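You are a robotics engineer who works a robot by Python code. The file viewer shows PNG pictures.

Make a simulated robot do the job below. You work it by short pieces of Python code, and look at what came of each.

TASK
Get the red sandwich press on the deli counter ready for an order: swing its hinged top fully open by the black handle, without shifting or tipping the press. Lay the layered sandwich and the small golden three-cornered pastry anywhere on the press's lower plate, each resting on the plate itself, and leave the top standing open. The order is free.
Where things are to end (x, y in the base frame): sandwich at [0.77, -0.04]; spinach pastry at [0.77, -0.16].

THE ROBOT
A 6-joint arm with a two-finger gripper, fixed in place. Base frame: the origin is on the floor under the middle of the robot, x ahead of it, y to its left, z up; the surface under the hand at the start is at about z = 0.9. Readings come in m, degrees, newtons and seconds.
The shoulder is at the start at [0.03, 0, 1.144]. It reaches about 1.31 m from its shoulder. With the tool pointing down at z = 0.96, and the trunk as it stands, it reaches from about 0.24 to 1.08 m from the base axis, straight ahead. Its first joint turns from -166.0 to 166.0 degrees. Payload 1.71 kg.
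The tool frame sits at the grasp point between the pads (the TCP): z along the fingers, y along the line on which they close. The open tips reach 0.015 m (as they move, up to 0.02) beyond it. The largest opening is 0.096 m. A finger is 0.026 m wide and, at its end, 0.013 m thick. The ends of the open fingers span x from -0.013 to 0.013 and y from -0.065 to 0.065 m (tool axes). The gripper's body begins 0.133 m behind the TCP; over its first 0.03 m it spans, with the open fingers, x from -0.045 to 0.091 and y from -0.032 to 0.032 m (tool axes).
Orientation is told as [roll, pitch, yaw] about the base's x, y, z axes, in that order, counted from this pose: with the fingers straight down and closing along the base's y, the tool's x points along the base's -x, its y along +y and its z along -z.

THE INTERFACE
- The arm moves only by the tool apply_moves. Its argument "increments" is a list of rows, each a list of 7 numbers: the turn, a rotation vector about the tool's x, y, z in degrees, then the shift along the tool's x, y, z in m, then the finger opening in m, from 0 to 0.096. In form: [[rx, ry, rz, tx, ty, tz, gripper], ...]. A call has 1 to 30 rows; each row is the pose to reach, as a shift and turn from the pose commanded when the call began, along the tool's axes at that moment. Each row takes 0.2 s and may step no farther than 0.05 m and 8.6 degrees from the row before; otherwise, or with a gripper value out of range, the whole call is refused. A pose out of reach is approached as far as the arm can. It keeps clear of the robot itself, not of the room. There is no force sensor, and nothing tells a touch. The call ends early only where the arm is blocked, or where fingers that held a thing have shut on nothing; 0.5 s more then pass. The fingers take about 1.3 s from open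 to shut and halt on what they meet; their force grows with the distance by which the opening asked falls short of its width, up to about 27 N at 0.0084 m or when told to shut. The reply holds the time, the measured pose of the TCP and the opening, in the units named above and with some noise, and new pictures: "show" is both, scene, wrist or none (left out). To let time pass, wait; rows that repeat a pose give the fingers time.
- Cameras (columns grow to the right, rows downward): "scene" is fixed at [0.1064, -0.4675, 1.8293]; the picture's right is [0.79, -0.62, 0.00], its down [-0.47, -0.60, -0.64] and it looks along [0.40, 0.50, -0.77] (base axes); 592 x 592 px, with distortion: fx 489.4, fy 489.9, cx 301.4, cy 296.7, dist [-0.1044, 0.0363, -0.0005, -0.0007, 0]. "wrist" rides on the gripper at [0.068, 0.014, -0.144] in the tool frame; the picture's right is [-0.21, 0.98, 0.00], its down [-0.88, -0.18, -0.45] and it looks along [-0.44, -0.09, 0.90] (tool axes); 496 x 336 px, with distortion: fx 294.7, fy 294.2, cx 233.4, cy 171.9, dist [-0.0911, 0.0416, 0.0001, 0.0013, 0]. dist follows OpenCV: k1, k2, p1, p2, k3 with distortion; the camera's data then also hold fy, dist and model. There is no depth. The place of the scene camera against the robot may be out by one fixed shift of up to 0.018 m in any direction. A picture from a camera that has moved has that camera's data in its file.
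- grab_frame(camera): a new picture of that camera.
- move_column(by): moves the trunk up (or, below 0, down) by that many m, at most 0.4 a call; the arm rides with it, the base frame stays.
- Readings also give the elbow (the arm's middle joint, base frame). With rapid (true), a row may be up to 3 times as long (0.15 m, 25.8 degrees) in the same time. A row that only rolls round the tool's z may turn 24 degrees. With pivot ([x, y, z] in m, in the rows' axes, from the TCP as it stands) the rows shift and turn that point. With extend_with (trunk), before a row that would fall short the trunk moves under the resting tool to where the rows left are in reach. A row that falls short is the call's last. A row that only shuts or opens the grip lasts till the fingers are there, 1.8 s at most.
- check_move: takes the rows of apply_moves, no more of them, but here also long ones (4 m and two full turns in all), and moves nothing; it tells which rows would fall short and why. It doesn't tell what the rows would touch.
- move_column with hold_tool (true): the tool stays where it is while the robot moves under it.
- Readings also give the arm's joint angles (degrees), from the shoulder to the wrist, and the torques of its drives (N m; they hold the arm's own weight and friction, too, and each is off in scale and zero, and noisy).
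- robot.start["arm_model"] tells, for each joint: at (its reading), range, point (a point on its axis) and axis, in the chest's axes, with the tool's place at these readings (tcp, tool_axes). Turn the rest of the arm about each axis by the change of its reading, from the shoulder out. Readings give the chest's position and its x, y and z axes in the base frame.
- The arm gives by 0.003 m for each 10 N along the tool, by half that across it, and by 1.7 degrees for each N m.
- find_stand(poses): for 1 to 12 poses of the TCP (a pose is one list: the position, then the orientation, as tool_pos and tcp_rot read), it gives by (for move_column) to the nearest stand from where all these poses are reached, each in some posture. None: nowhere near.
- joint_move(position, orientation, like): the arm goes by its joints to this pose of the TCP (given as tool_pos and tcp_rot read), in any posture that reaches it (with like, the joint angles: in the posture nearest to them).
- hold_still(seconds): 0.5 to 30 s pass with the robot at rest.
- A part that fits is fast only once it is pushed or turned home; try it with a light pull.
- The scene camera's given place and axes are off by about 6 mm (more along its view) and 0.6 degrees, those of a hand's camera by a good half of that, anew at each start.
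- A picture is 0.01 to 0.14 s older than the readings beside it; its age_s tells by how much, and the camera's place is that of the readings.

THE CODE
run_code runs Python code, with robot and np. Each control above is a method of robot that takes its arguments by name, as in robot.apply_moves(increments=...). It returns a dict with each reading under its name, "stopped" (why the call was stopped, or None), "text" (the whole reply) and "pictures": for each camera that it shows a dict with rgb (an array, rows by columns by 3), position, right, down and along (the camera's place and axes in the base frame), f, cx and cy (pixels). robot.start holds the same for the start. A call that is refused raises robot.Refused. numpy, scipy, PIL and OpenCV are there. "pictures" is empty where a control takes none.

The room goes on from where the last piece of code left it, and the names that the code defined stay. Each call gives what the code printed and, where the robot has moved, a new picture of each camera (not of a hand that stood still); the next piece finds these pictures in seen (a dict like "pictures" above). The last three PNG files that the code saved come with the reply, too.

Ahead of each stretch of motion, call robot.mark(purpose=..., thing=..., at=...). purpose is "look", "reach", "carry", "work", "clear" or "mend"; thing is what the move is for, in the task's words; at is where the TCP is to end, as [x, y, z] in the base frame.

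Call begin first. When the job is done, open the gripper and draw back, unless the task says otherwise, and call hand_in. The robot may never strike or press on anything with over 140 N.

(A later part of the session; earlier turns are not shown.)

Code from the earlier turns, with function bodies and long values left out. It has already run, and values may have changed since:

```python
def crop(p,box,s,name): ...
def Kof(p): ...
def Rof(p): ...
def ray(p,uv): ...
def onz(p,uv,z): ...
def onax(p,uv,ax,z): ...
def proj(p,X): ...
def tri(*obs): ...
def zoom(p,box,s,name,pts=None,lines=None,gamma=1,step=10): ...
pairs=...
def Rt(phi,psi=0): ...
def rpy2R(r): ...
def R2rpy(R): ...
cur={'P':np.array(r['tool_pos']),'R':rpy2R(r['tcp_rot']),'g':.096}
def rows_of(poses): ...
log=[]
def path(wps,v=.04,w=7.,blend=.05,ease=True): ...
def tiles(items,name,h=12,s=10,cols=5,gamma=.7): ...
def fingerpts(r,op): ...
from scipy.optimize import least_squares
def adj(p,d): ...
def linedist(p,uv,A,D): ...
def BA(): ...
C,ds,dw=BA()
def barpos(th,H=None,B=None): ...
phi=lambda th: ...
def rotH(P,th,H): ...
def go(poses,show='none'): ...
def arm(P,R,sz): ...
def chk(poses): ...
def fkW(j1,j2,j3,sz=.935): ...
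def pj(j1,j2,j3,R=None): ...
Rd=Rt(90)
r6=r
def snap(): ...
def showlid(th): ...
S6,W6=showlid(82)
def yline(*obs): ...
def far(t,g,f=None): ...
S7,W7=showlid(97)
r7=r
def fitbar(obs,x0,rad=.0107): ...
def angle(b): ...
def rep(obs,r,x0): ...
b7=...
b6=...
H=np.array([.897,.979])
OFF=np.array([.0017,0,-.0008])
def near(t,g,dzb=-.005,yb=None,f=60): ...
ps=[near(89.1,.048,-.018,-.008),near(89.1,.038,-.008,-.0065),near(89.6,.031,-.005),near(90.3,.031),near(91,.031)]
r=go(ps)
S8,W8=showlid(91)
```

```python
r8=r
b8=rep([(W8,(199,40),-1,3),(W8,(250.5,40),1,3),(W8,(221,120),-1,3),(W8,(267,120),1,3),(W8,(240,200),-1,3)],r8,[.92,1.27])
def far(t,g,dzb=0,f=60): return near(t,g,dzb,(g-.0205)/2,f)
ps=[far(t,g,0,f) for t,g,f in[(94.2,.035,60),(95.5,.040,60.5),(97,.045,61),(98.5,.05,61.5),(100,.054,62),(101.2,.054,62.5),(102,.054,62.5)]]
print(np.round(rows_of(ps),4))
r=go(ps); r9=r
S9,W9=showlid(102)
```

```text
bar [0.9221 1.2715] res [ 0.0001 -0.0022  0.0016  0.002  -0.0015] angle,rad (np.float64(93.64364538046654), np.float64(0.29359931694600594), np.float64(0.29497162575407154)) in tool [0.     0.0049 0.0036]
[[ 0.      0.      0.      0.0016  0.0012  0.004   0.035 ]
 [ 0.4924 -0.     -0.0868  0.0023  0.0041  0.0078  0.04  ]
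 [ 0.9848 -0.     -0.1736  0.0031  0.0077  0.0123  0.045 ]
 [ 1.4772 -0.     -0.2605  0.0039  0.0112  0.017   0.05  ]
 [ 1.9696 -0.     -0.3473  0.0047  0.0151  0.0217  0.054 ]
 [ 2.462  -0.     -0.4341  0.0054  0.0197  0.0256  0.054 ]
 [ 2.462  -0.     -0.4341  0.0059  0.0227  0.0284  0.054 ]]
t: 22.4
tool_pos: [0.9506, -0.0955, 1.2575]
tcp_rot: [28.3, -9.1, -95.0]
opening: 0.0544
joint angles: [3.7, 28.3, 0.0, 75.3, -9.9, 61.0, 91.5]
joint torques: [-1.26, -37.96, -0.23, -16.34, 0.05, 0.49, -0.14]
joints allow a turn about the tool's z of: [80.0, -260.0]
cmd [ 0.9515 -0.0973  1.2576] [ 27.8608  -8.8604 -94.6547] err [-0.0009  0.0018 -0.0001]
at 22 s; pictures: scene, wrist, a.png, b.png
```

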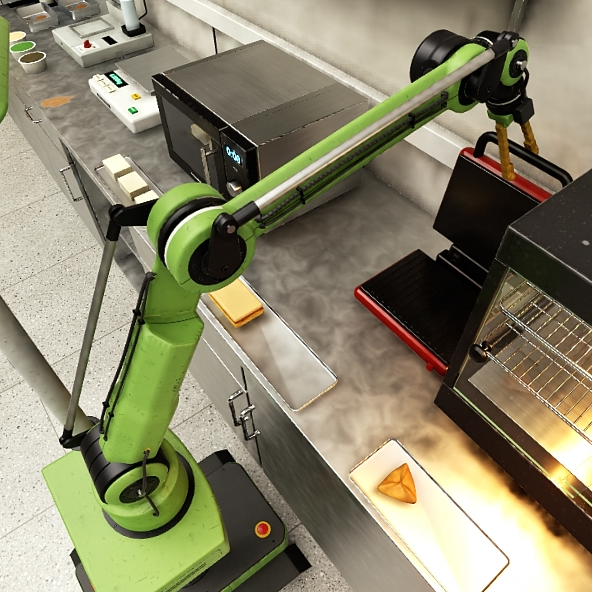

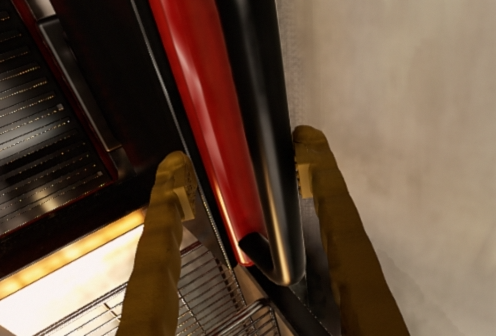

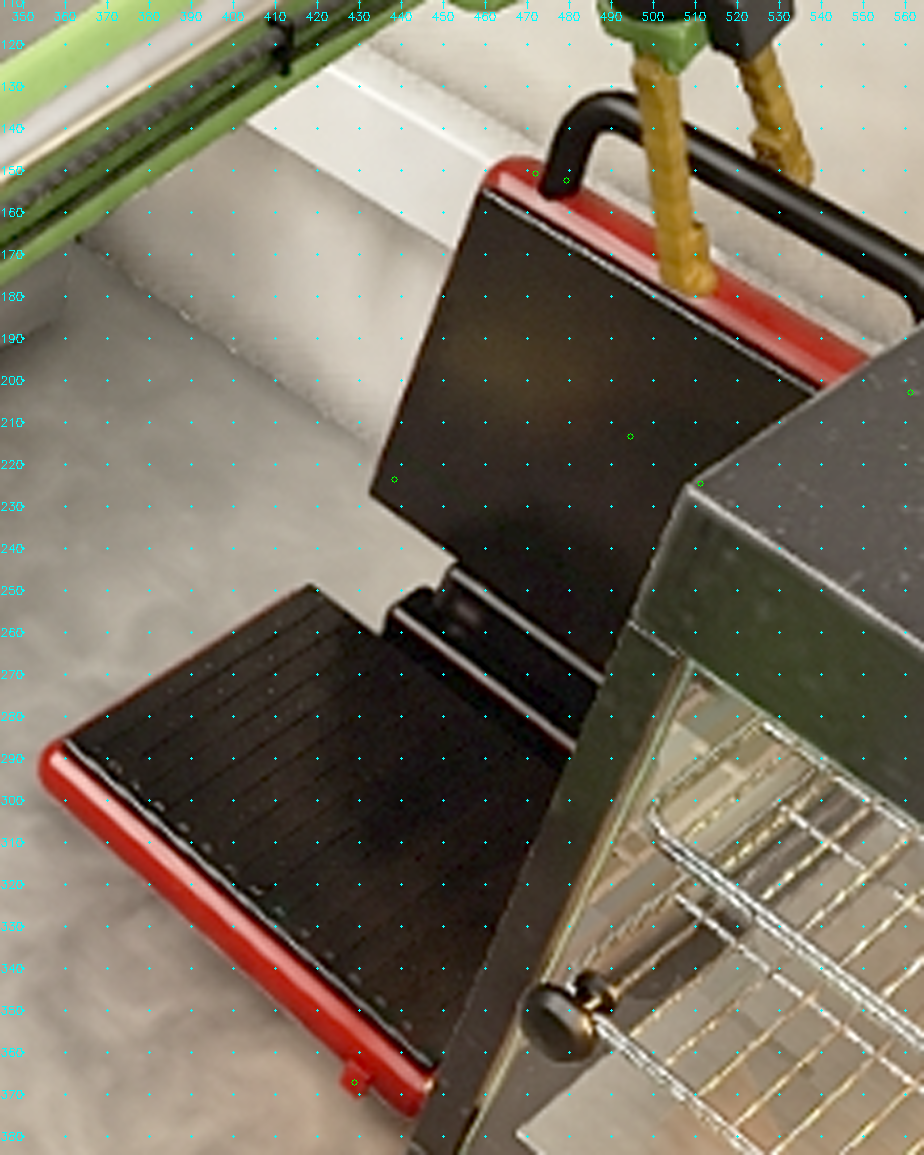

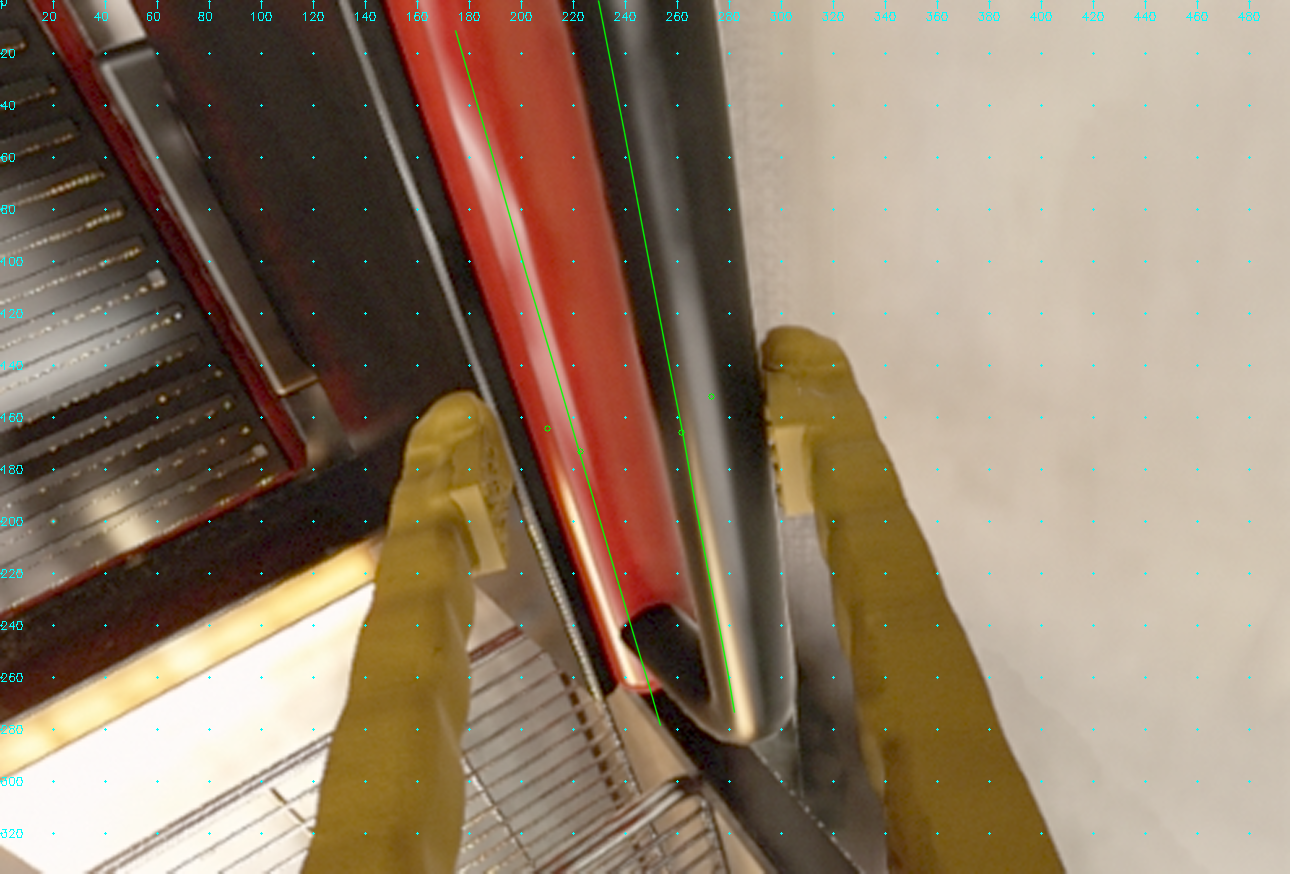

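```python
b9=rep([(W9,(222.5,40),-1,3),(W9,(279,40),1,3),(W9,(242,120),-1,3),(W9,(290,120),1,3),(W9,(261,200),-1,3)],r9,[.96,1.26])
ps=[far(t,g,0,f) for t,g,f in[(102.8,.054,63.3),(104,.050,64.5),(105.3,.046,65.7),(106.5,.046,66.7),(107.5,.046,67.5)]]
r=go(ps); r10=r
S10,W10=showlid(107.5)
```

```text
bar [0.9637 1.2679] res [-0.0024 -0.0011 -0.0001  0.0009  0.0028] angle,rad (np.float64(101.7415367706385), np.float64(0.29652708653445514), np.float64(0.29497162575407154)) in tool [ 0.      0.0165 -0.0031]
t: 23.9
tool_pos: [0.9798, -0.0976, 1.253]
tcp_rot: [23.1, -9.2, -93.8]
opening: 0.0459
joint angles: [3.6, 37.1, 0.0, 69.2, -9.4, 66.0, 90.4]
joint torques: [-0.57, -40.83, -0.53, -18.78, -0.23, -0.45, -0.01]
joints allow a turn about the tool's z of: [80.0, -260.0]
cmd [ 0.9818 -0.0973  1.2526] [ 22.8118  -9.2319 -93.8603] err [-0.002  -0.0003  0.0004]
at 24 s; pictures: scene, wrist, a.png, b.png
```

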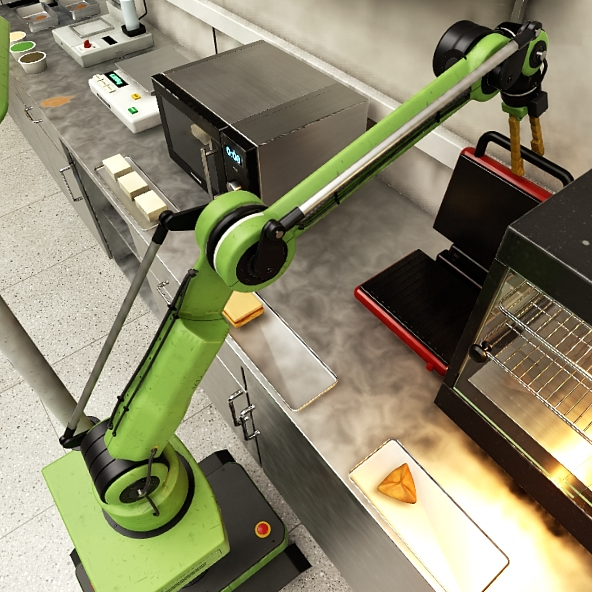

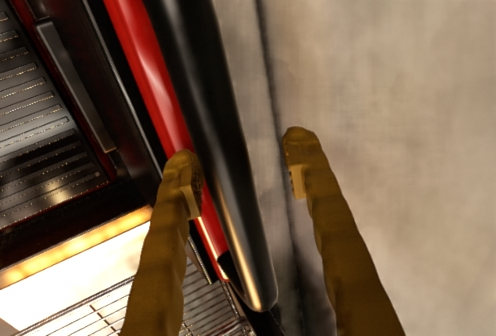

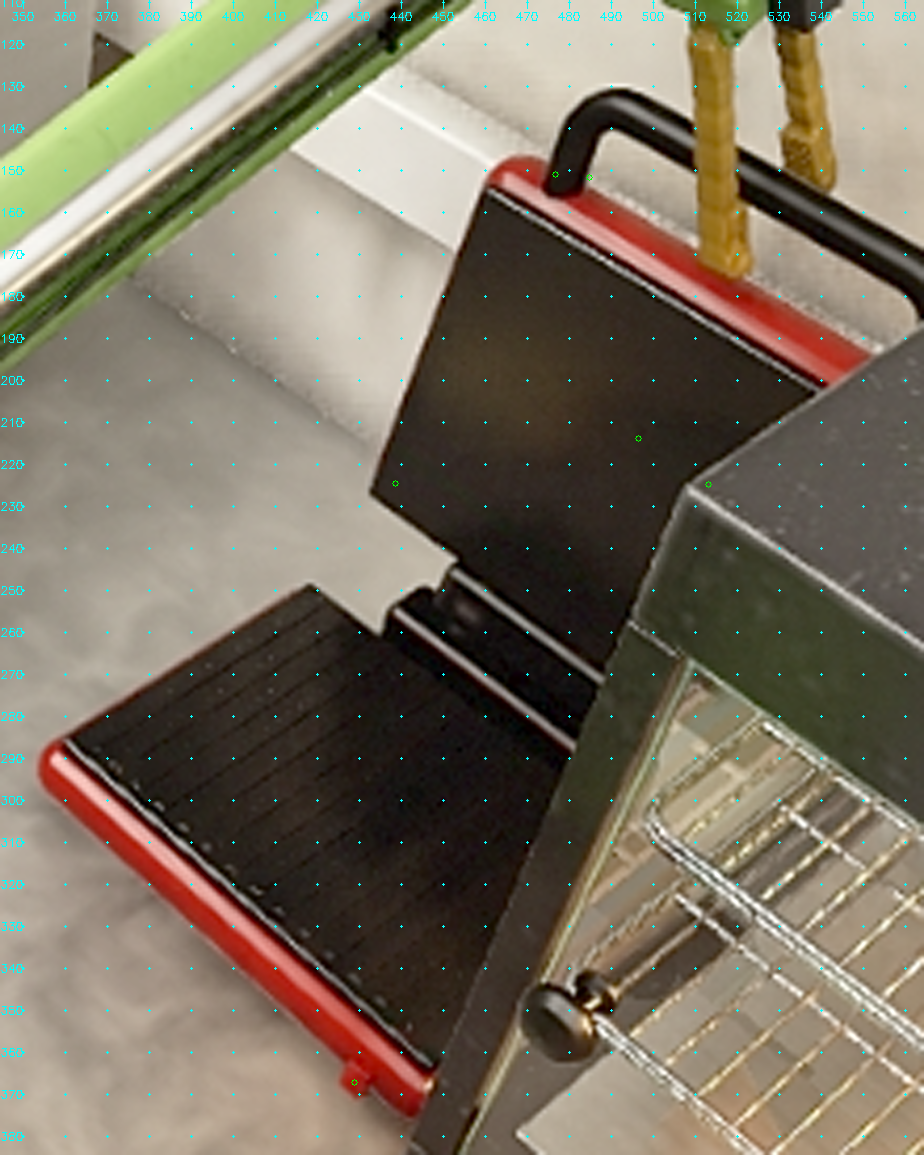

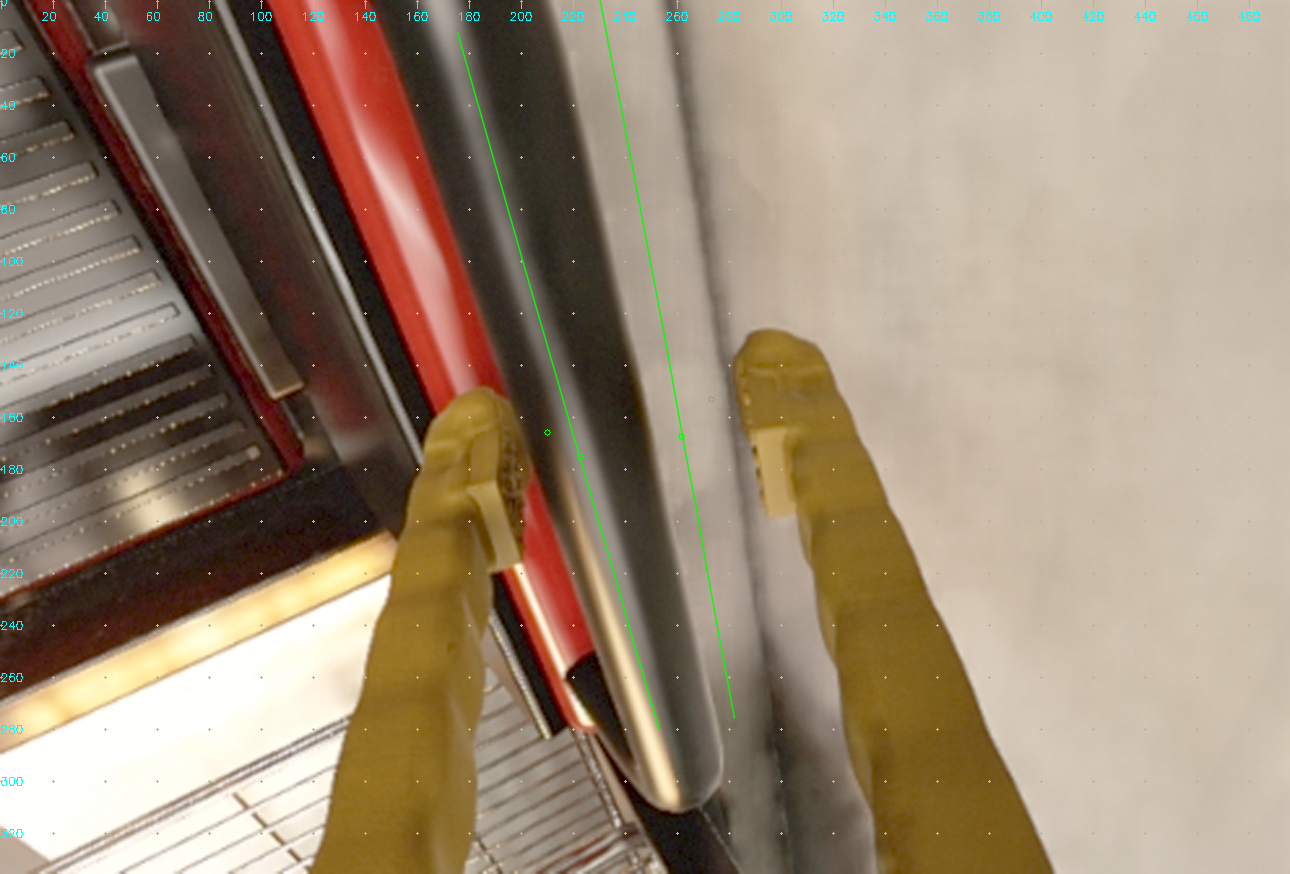

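```python
S11,W11=snap()
print('diff',np.abs(W11['rgb'].astype(int)-W10['rgb']).mean(),np.abs(S11['rgb'][120:230,440:570].astype(int)-S10['rgb'][120:230,440:570]).mean())
b10=rep([(W10,(160,40),-1,3),(W10,(221.5,40),1,3),(W10,(187.5,120),-1,3),(W10,(240,120),1,3),(W10,(213,200),-1,3),(W10,(259,200),1,3)],r10,[.96,1.26])
Bo=np.array([b10[0],-.0973,b10[1]])
ret=[(Bo-.008*Rt(57,10)[:,2]+OFF,Rt(57,10),.05),(Bo-.05*Rt(50,10)[:,2]+OFF,Rt(50,10),.055),([.84,-.06,1.29],Rt(54,8),.07),([.422,.2,1.03],Rd,.096)]
print(chk(ret))
for j1 in(12,16,20,25,30,35,41,46):
    out=[]
    for j3 in(105,120,135):
        js=list(range(24,-13,-2)); t=chk(ret[:3]+[pj(4,28,j3,Rd),pj(j1,28,j3,Rd)]+[pj(j1,j2,j3,Rd) for j2 in js])
        import re
        m=re.search(r'row (\d+)',t); out.append((j3,None if not m else (js[int(m[1])-6] if int(m[1])>5 else 'row'+m[1])))
    print(j1,out)
for up in(0,.1,.15,.2,.25): print(up,[arm(P,Rd,.935+up)[:3].tolist() for P in([.43,-.345,.92],[.43,-.345,1.0],[.5,-.2,1.02],[.58,-.14,1.02],[.77,-.16,.98])])
```

```text
diff 1.0552675371223759 0.8179254079254079
bar [0.9693 1.2642] res [-0.0005 -0.0017  0.001  -0.0005 -0.0004  0.0021] angle,rad (np.float64(102.95722085931673), np.float64(0.294254400264416), np.float64(0.29497162575407154)) in tool [ 0.     -0.0053 -0.0147]
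every row is in reach
12 [(105, -4), (120, -6), (135, None)]
16 [(105, -4), (120, -6), (135, None)]
20 [(105, -4), (120, -6), (135, None)]
25 [(105, -4), (120, -8), (135, None)]
30 [(105, -6), (120, -8), (135, None)]
35 [(105, -6), (120, -8), (135, None)]
41 [(105, -6), (120, -10), (135, None)]
46 [(105, -8), (120, -10), (135, None)]
0 [[41.0, 1.0, 117.0], [41.0, -2.0, 108.0], [23.0, -5.0, 106.0], [14.0, 1.0, 106.0], [12.0, 24.0, 106.0]]
0.1 [[41.0, 8.0, 128.0], [41.0, 3.0, 119.0], [23.0, -1.0, 117.0], [14.0, 6.0, 116.0], [12.0, 28.0, 115.0]]
0.15 [[41.0, 13.0, 133.0], [41.0, 6.0, 124.0], [23.0, 3.0, 122.0], [14.0, 9.0, 122.0], [12.0, 31.0, 119.0]]
0.2 [[41.0, 17.0, 139.0], [41.0, 10.0, 130.0], [23.0, 6.0, 128.0], [14.0, 12.0, 127.0], [12.0, 34.0, 123.0]]
0.25 [[41.0, 23.0, 144.0], [41.0, 14.0, 136.0], [23.0, 11.0, 134.0], [14.0, 16.0, 132.0], [12.0, 37.0, 127.0]]
at 24 s; pictures: scene, wrist
```

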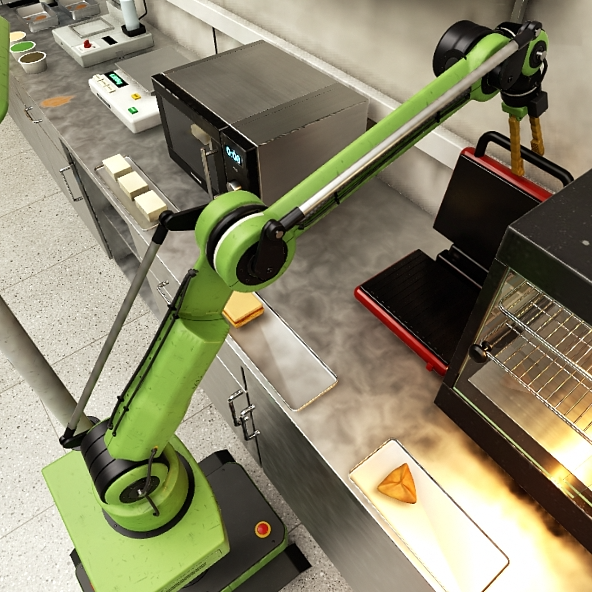

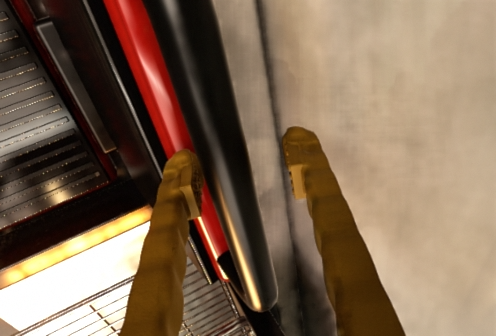

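```python
robot.mark(purpose='clear',thing='black handle of the sandwich press',at=[0.93,-0.09,1.30])
ps=path(ret[:2],v=.018,w=5,blend=.008); print(len(ps))
for P,R,g in ps:
    q=R.T@(Bo-(P-OFF)); a=R.T@np.array([0,1.,0]); print((q-a*q[0]/a[0])[1:],round(g,3),(P-.252*R[:,2]))
r=go(ps)
robot.mark(purpose='reach',thing='layered sandwich',at=[0.422,0.201,0.93])
ps=path([([.84,-.05,1.30],Rt(54,8),.07),([.422,.201,1.04],Rd,.096),([.422,.201,.995],Rd,.096)],v=.046,blend=.05); print(len(ps))
r=go(ps); r12=r
S12,W12=snap()
SW=np.array([[0.3835,0.2604,.94],[0.4592,0.2585,.94],[0.4609,0.1438,.94],[0.3844,0.1427,.94]])
zoom(W12,(100,30,400,300),4,'a.png',pts=list(SW)+fingerpts(r,.096),step=20)
```

```text
7
[-0.0042 -0.0104] 0.047 [ 0.8763 -0.0533  1.4818]
[-0.0016 -0.0023] 0.048 [ 0.8559 -0.0528  1.4808]
[-0.0001  0.0069] 0.05 [ 0.8339 -0.052   1.4785]
[0.0011 0.0215] 0.052 [ 0.8146 -0.0498  1.4827]
[0.0011 0.0358] 0.053 [ 0.797  -0.0473  1.4872]
[0.0005 0.0453] 0.054 [ 0.7855 -0.0457  1.4899]
[0.   0.05] 0.055 [ 0.7798 -0.0449  1.4913]
t: 25.8
tool_pos: [0.939, -0.0876, 1.3018]
tcp_rot: [40.8, -7.8, -96.6]
opening: 0.0541
joint angles: [3.4, 20.6, 0.0, 77.2, -10.6, 48.8, 94.3]
joint torques: [-0.69, -33.48, -0.5, -19.88, -0.2, -0.63, -0.02]
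joints allow a turn about the tool's z of: [70.0, -260.0]
cmd [ 0.9393 -0.0886  1.3012] [ 40.4325  -7.6443 -96.4664] err [-0.0003  0.001   0.0006]
17
t: 29.5
tool_pos: [0.4212, 0.1983, 0.991]
tcp_rot: [0.4, -0.4, -89.9]
opening: 0.0936
joint angles: [-28.5, -12.3, 0.0, 111.8, -1.0, 89.1, 118.4]
joint torques: [-0.21, -9.62, -0.59, -17.55, 0.0, 0.09, -0.05]
joints allow a turn about the tool's z of: [50.0, -290.0]
cmd [0.422 0.201 0.995] [  0.   0. -90.] err [-0.0008 -0.0027 -0.004 ]
at 30 s; pictures: scene, wrist, a.png
```

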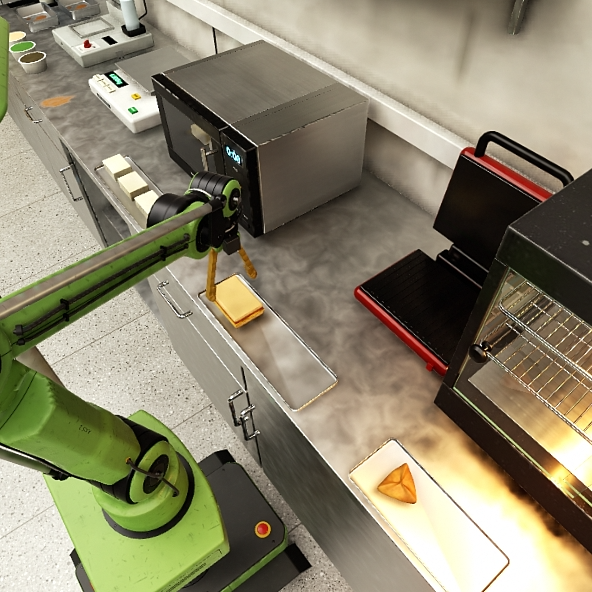

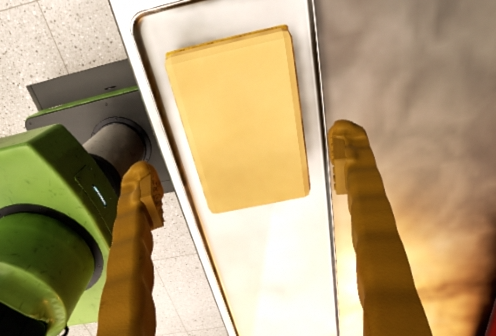

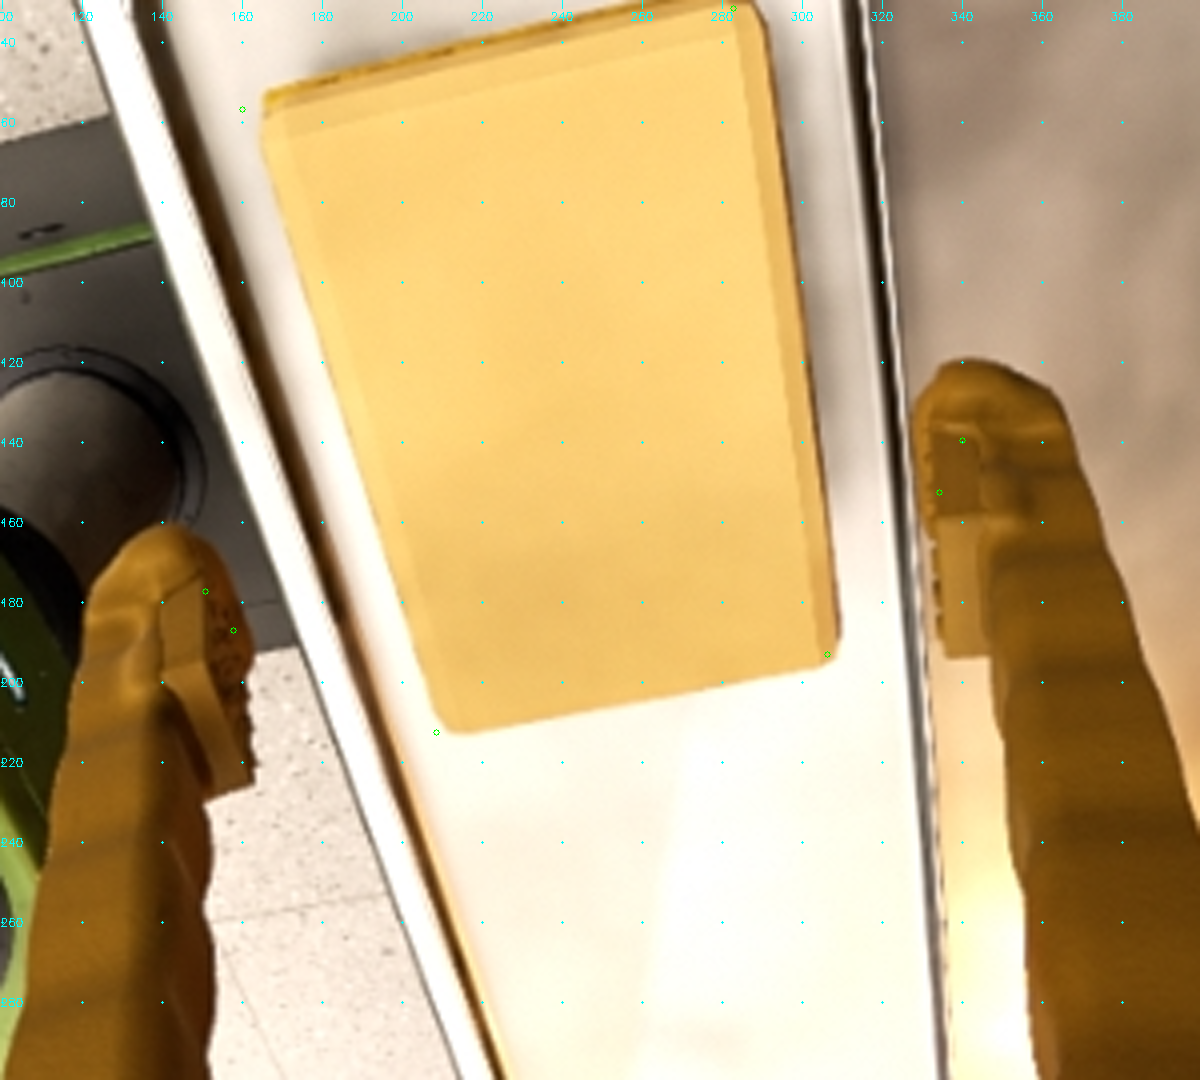

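```python
def sync(r): cur.update(P=np.array(r['tool_pos']),R=rpy2R(r['tcp_rot']))
sync(r)
for k,uv in [('sand NL',(164.5,59)),('sand FL',(290,30)),('sand FR',(309,194.5)),('sand NR',(210,214))]:
    print(k,tri((C['s'],pairs[k][0]),(C['w0'],pairs[k][1]),(W12,uv)),onz(W12,uv,.938))
print('far rim',yline((W12,(321,100)),(C['s'],(290,327.5)),(C['w2'],(62,120))))
print('near rim',yline((W12,(152,100)),(C['s'],(240,348.5)),(C['w1'],(100,86))))
print('counter edge',yline((W12,(144.5,100)),(C['s'],(240,360)),(C['w1'],(100,73))))
print('sand bottom',onax(C['s'],(236.5,327.5),1,.143),onax(C['s'],(236.5,327.5),0,.385))
print(robot.grab_frame(camera='wrist')['pictures']['wrist']['position'],seen['wrist']['position'])
```

```text
sand NL (array([0.384 , 0.2597, 0.937 ]), [0.0005, 0.0016, 0.0017]) [0.3853 0.2584 0.938 ]
sand FL (array([0.4608, 0.2587, 0.94  ]), [0.0014, 0.0014, 0.0027]) [0.4639 0.2584 0.938 ]
sand FR (array([0.4613, 0.1433, 0.9406]), [0.001, 0.0008, 0.0016]) [0.4632 0.1406 0.938 ]
sand NR (array([0.3848, 0.1425, 0.9416]), [0.0006, 0.0003, 0.0008]) [0.3847 0.1398 0.938 ]
far rim (array([0.4831, 0.9112]), array([ 0.0021,  0.0001, -0.0022]))
near rim (array([0.36  , 0.9089]), array([ 0.0005,  0.0009, -0.0014]))
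counter edge (array([0.3462, 0.8892]), array([ 0.0021,  0.0032, -0.0051]))
sand bottom [0.3859 0.143  0.9111] [0.385  0.1411 0.9139]
[0.4348 0.2664 1.1357] [0.4348 0.2664 1.1357]
at 30 s; pictures: none, as the robot has not moved
```

```python
G=np.array([.4238,.200,.930])
ps=path([(G+[0,0,.03],Rd,.096),(G,Rd,.096)],v=.026,blend=.01)
r=go(ps+[(G,Rd,.073)]); r13=r
S13,W13=snap()
zoom(W13,(60,0,440,336),3,'a.png',pts=fingerpts(r,r['opening']),step=20)
zoom(S13,(185,250,295,345),9,'b.png')
```

```text
t: 31.8
tool_pos: [0.4249, 0.2009, 0.932]
tcp_rot: [-0.2, 0.0, -90.0]
opening: 0.0732
joint angles: [-28.1, -7.7, 0.0, 121.3, -0.4, 89.4, 118.0]
joint torques: [-0.43, -11.52, -0.59, -15.31, -0.11, 0.1, -0.12]
joints allow a turn about the tool's z of: [50.0, -290.0]
cmd [0.4238 0.2    0.93  ] [  0.   0. -90.] err [0.0011 0.0009 0.002 ]
at 32 s; pictures: scene, wrist, a.png, b.png
```

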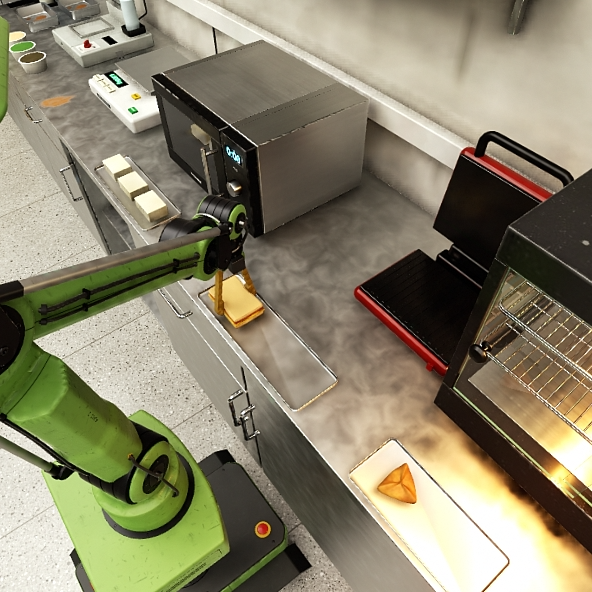

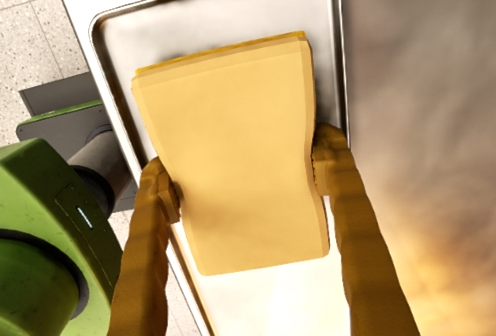

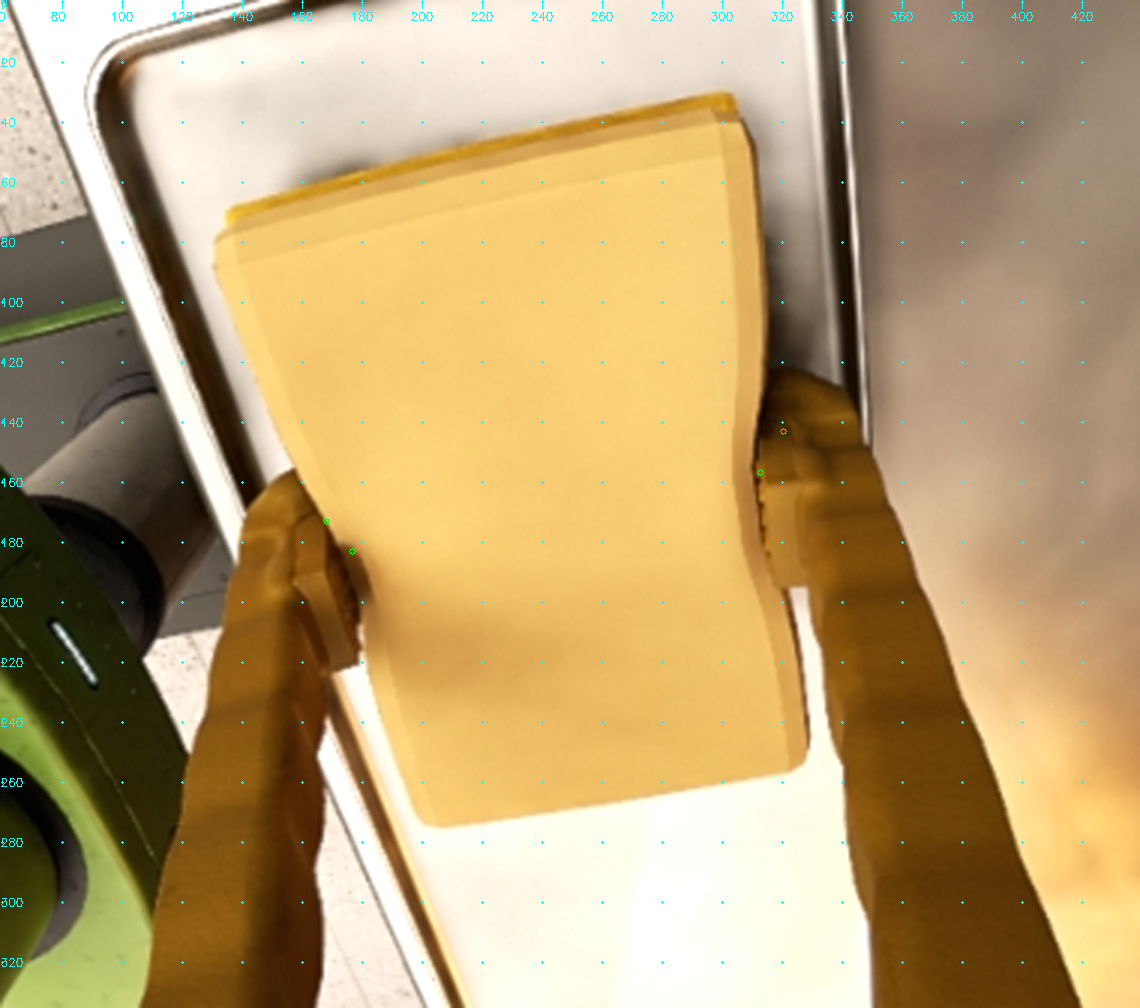

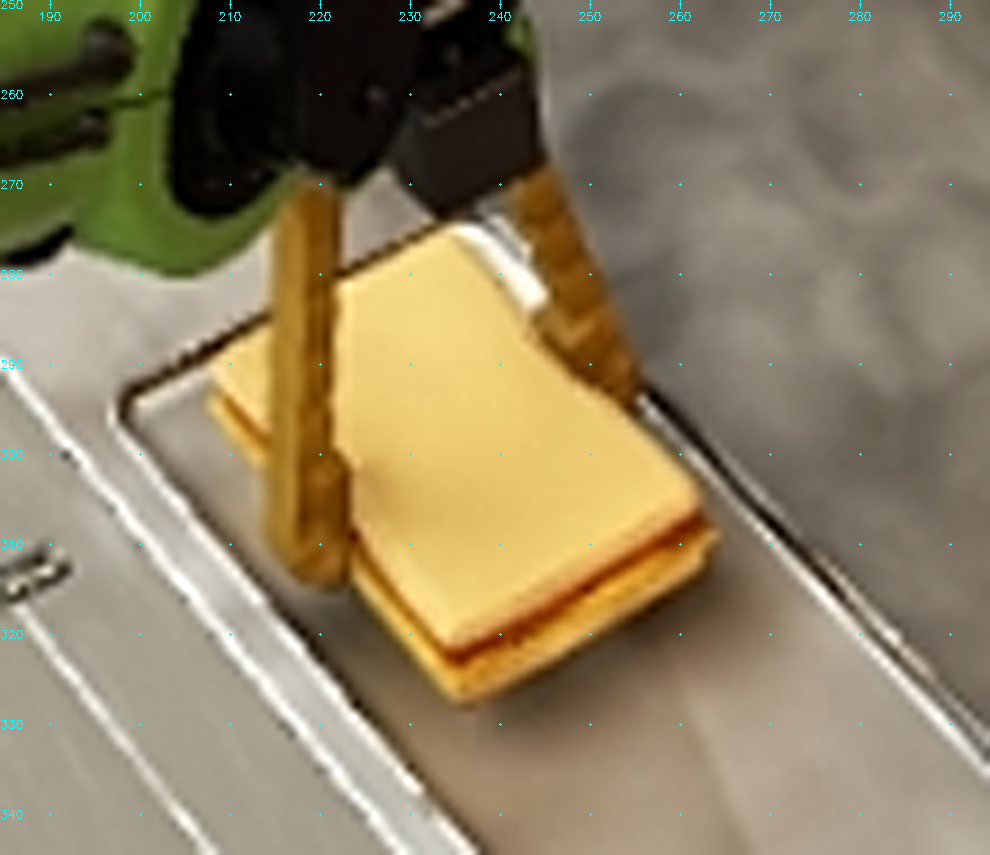

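```python
r=go([(cur['P'],cur['R'],.069)]); r14=r
robot.mark(purpose='carry',thing='layered sandwich',at=[0.77,-0.04,0.985])
r=robot.move_column(by=0.10); print(r['text']); r15=r
sync(r)
S15,W15=snap()
zoom(W15,(60,0,440,336),3,'a.png',pts=fingerpts(r,r['opening']),step=20)
zoom(S15,(180,220,290,315),9,'b.png')
```

```text
t: 32.6
tool_pos: [0.4247, 0.2005, 0.9322]
tcp_rot: [-0.2, 0.0, -90.0]
opening: 0.0687
joint angles: [-28.0, -7.7, 0.0, 121.2, -0.4, 89.5, 118.0]
joint torques: [-0.37, -11.73, -0.2, -15.14, -0.15, 0.07, -0.03]
joints allow a turn about the tool's z of: [50.0, -290.0]
cmd [0.4238 0.2    0.93  ] [  0.   0. -90.] err [0.0009 0.0005 0.0022]
t: 34.4
tool_pos: [0.4256, 0.2005, 1.0305]
tcp_rot: [-0.3, 0.0, -90.0]
opening: 0.068
joint angles: [-28.1, -7.7, 0.0, 121.4, -0.4, 89.5, 118.1]
joint torques: [-1.65, -12.16, -0.38, -16.18, -0.2, 0.16, 0.0]
elbow: [-0.0301, -0.0315, 1.5294]
trunk travel left (down, up): [-0.201, 0.189]
chest position: [0.0152, 0.0004, 1.0337]
chest axes: [[0.9999, 0.0, -0.0156], [0.0, 1.0, -0.0001], [0.0156, 0.0001, 0.9999]]
at 34 s; pictures: scene, wrist, a.png, b.png
```

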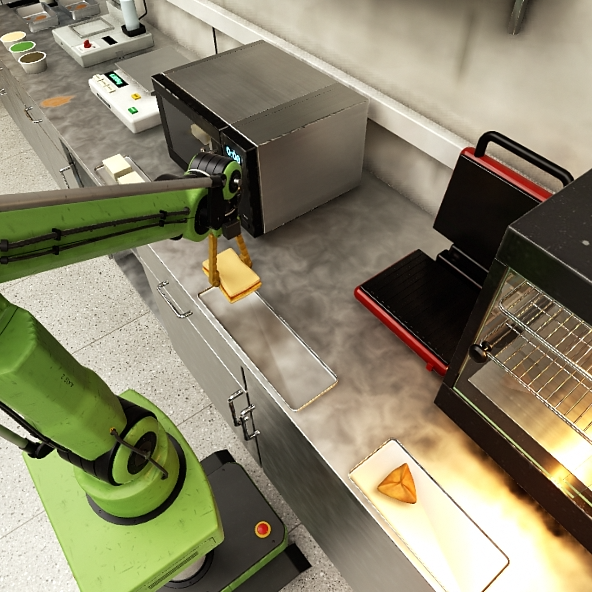

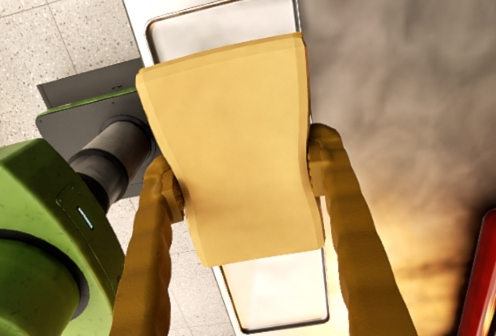

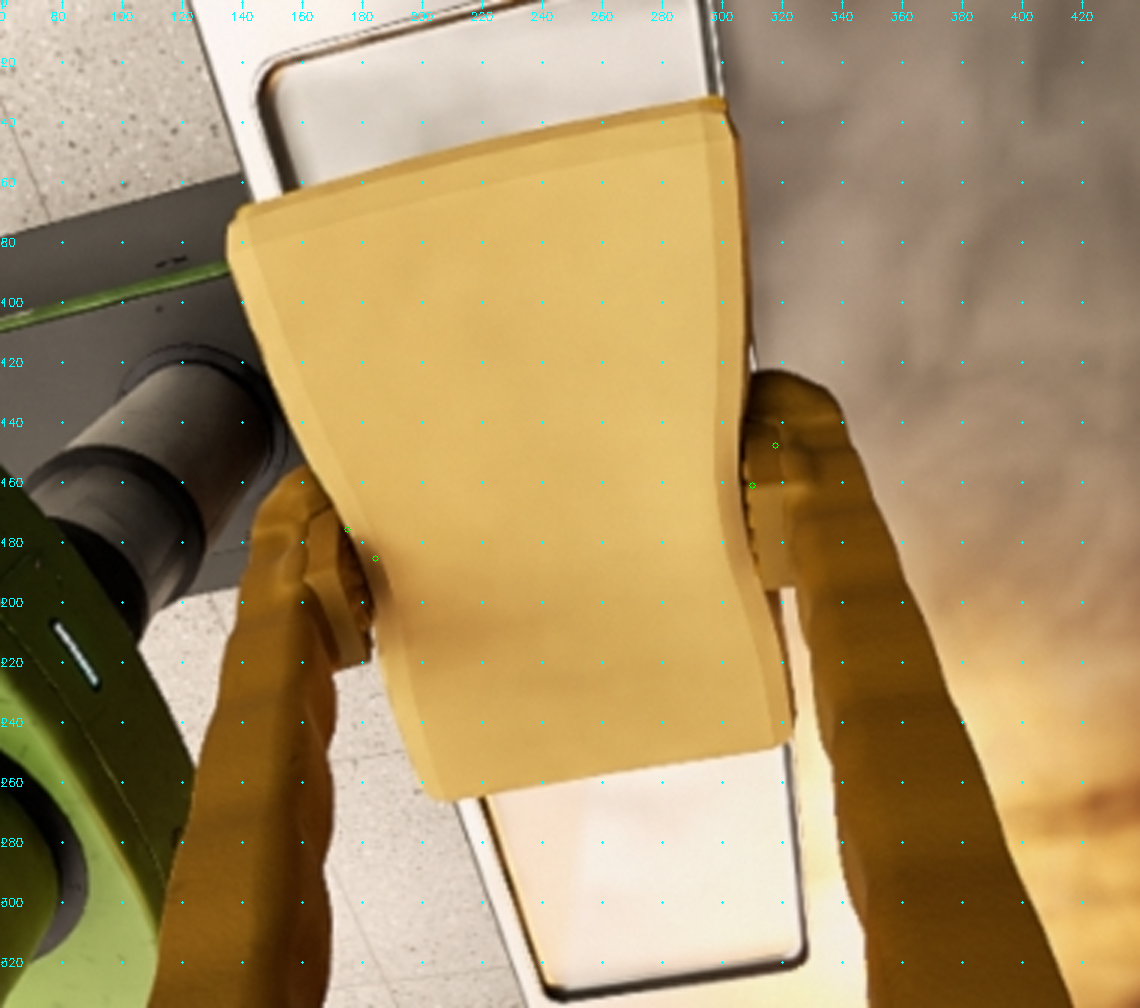

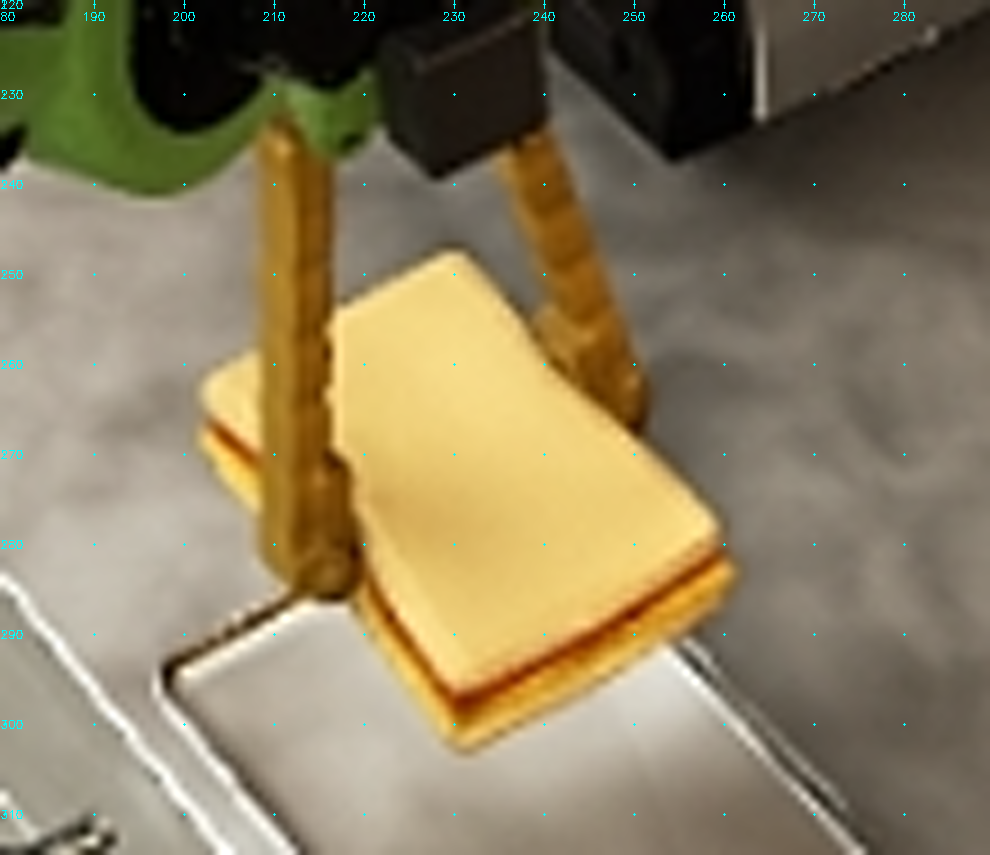

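```python
print('slip',np.abs(robot.grab_frame(camera='wrist')['pictures']['wrist']['rgb'].astype(int)-W15['rgb']).mean())
T=np.array([.77,-.04,.986])
ps=path([([.77,-.04,1.03],Rd,.069),(T,Rd,.069)],v=.034,blend=.03); print(len(ps))
r=go(ps); r16=r
S16,W16=snap()
zoom(W16,(60,0,440,336),3,'a.png',gamma=.6,step=20)
zoom(S16,(350,230,480,350),8,'b.png',gamma=.6,pts=[[.77+a*.039,-.04+b*.058,z] for a,b in[(-1,1),(-1,-1),(1,-1)] for z in(.958,.994)])
```

```text
slip 13.022359431003585
16
t: 37.9
tool_pos: [0.769, -0.039, 0.987]
tcp_rot: [0.0, 0.3, -89.9]
opening: 0.0688
joint angles: [3.2, 26.4, 0.0, 120.1, 0.3, 89.1, 86.7]
joint torques: [-1.24, -33.28, -0.81, -15.37, -0.08, 0.0, 0.05]
joints allow a turn about the tool's z of: [80.0, -260.0]
cmd [ 0.77  -0.04   0.986] [  0.   0. -90.] err [-0.001  0.001  0.001]
at 38 s; pictures: scene, wrist, a.png, b.png
```

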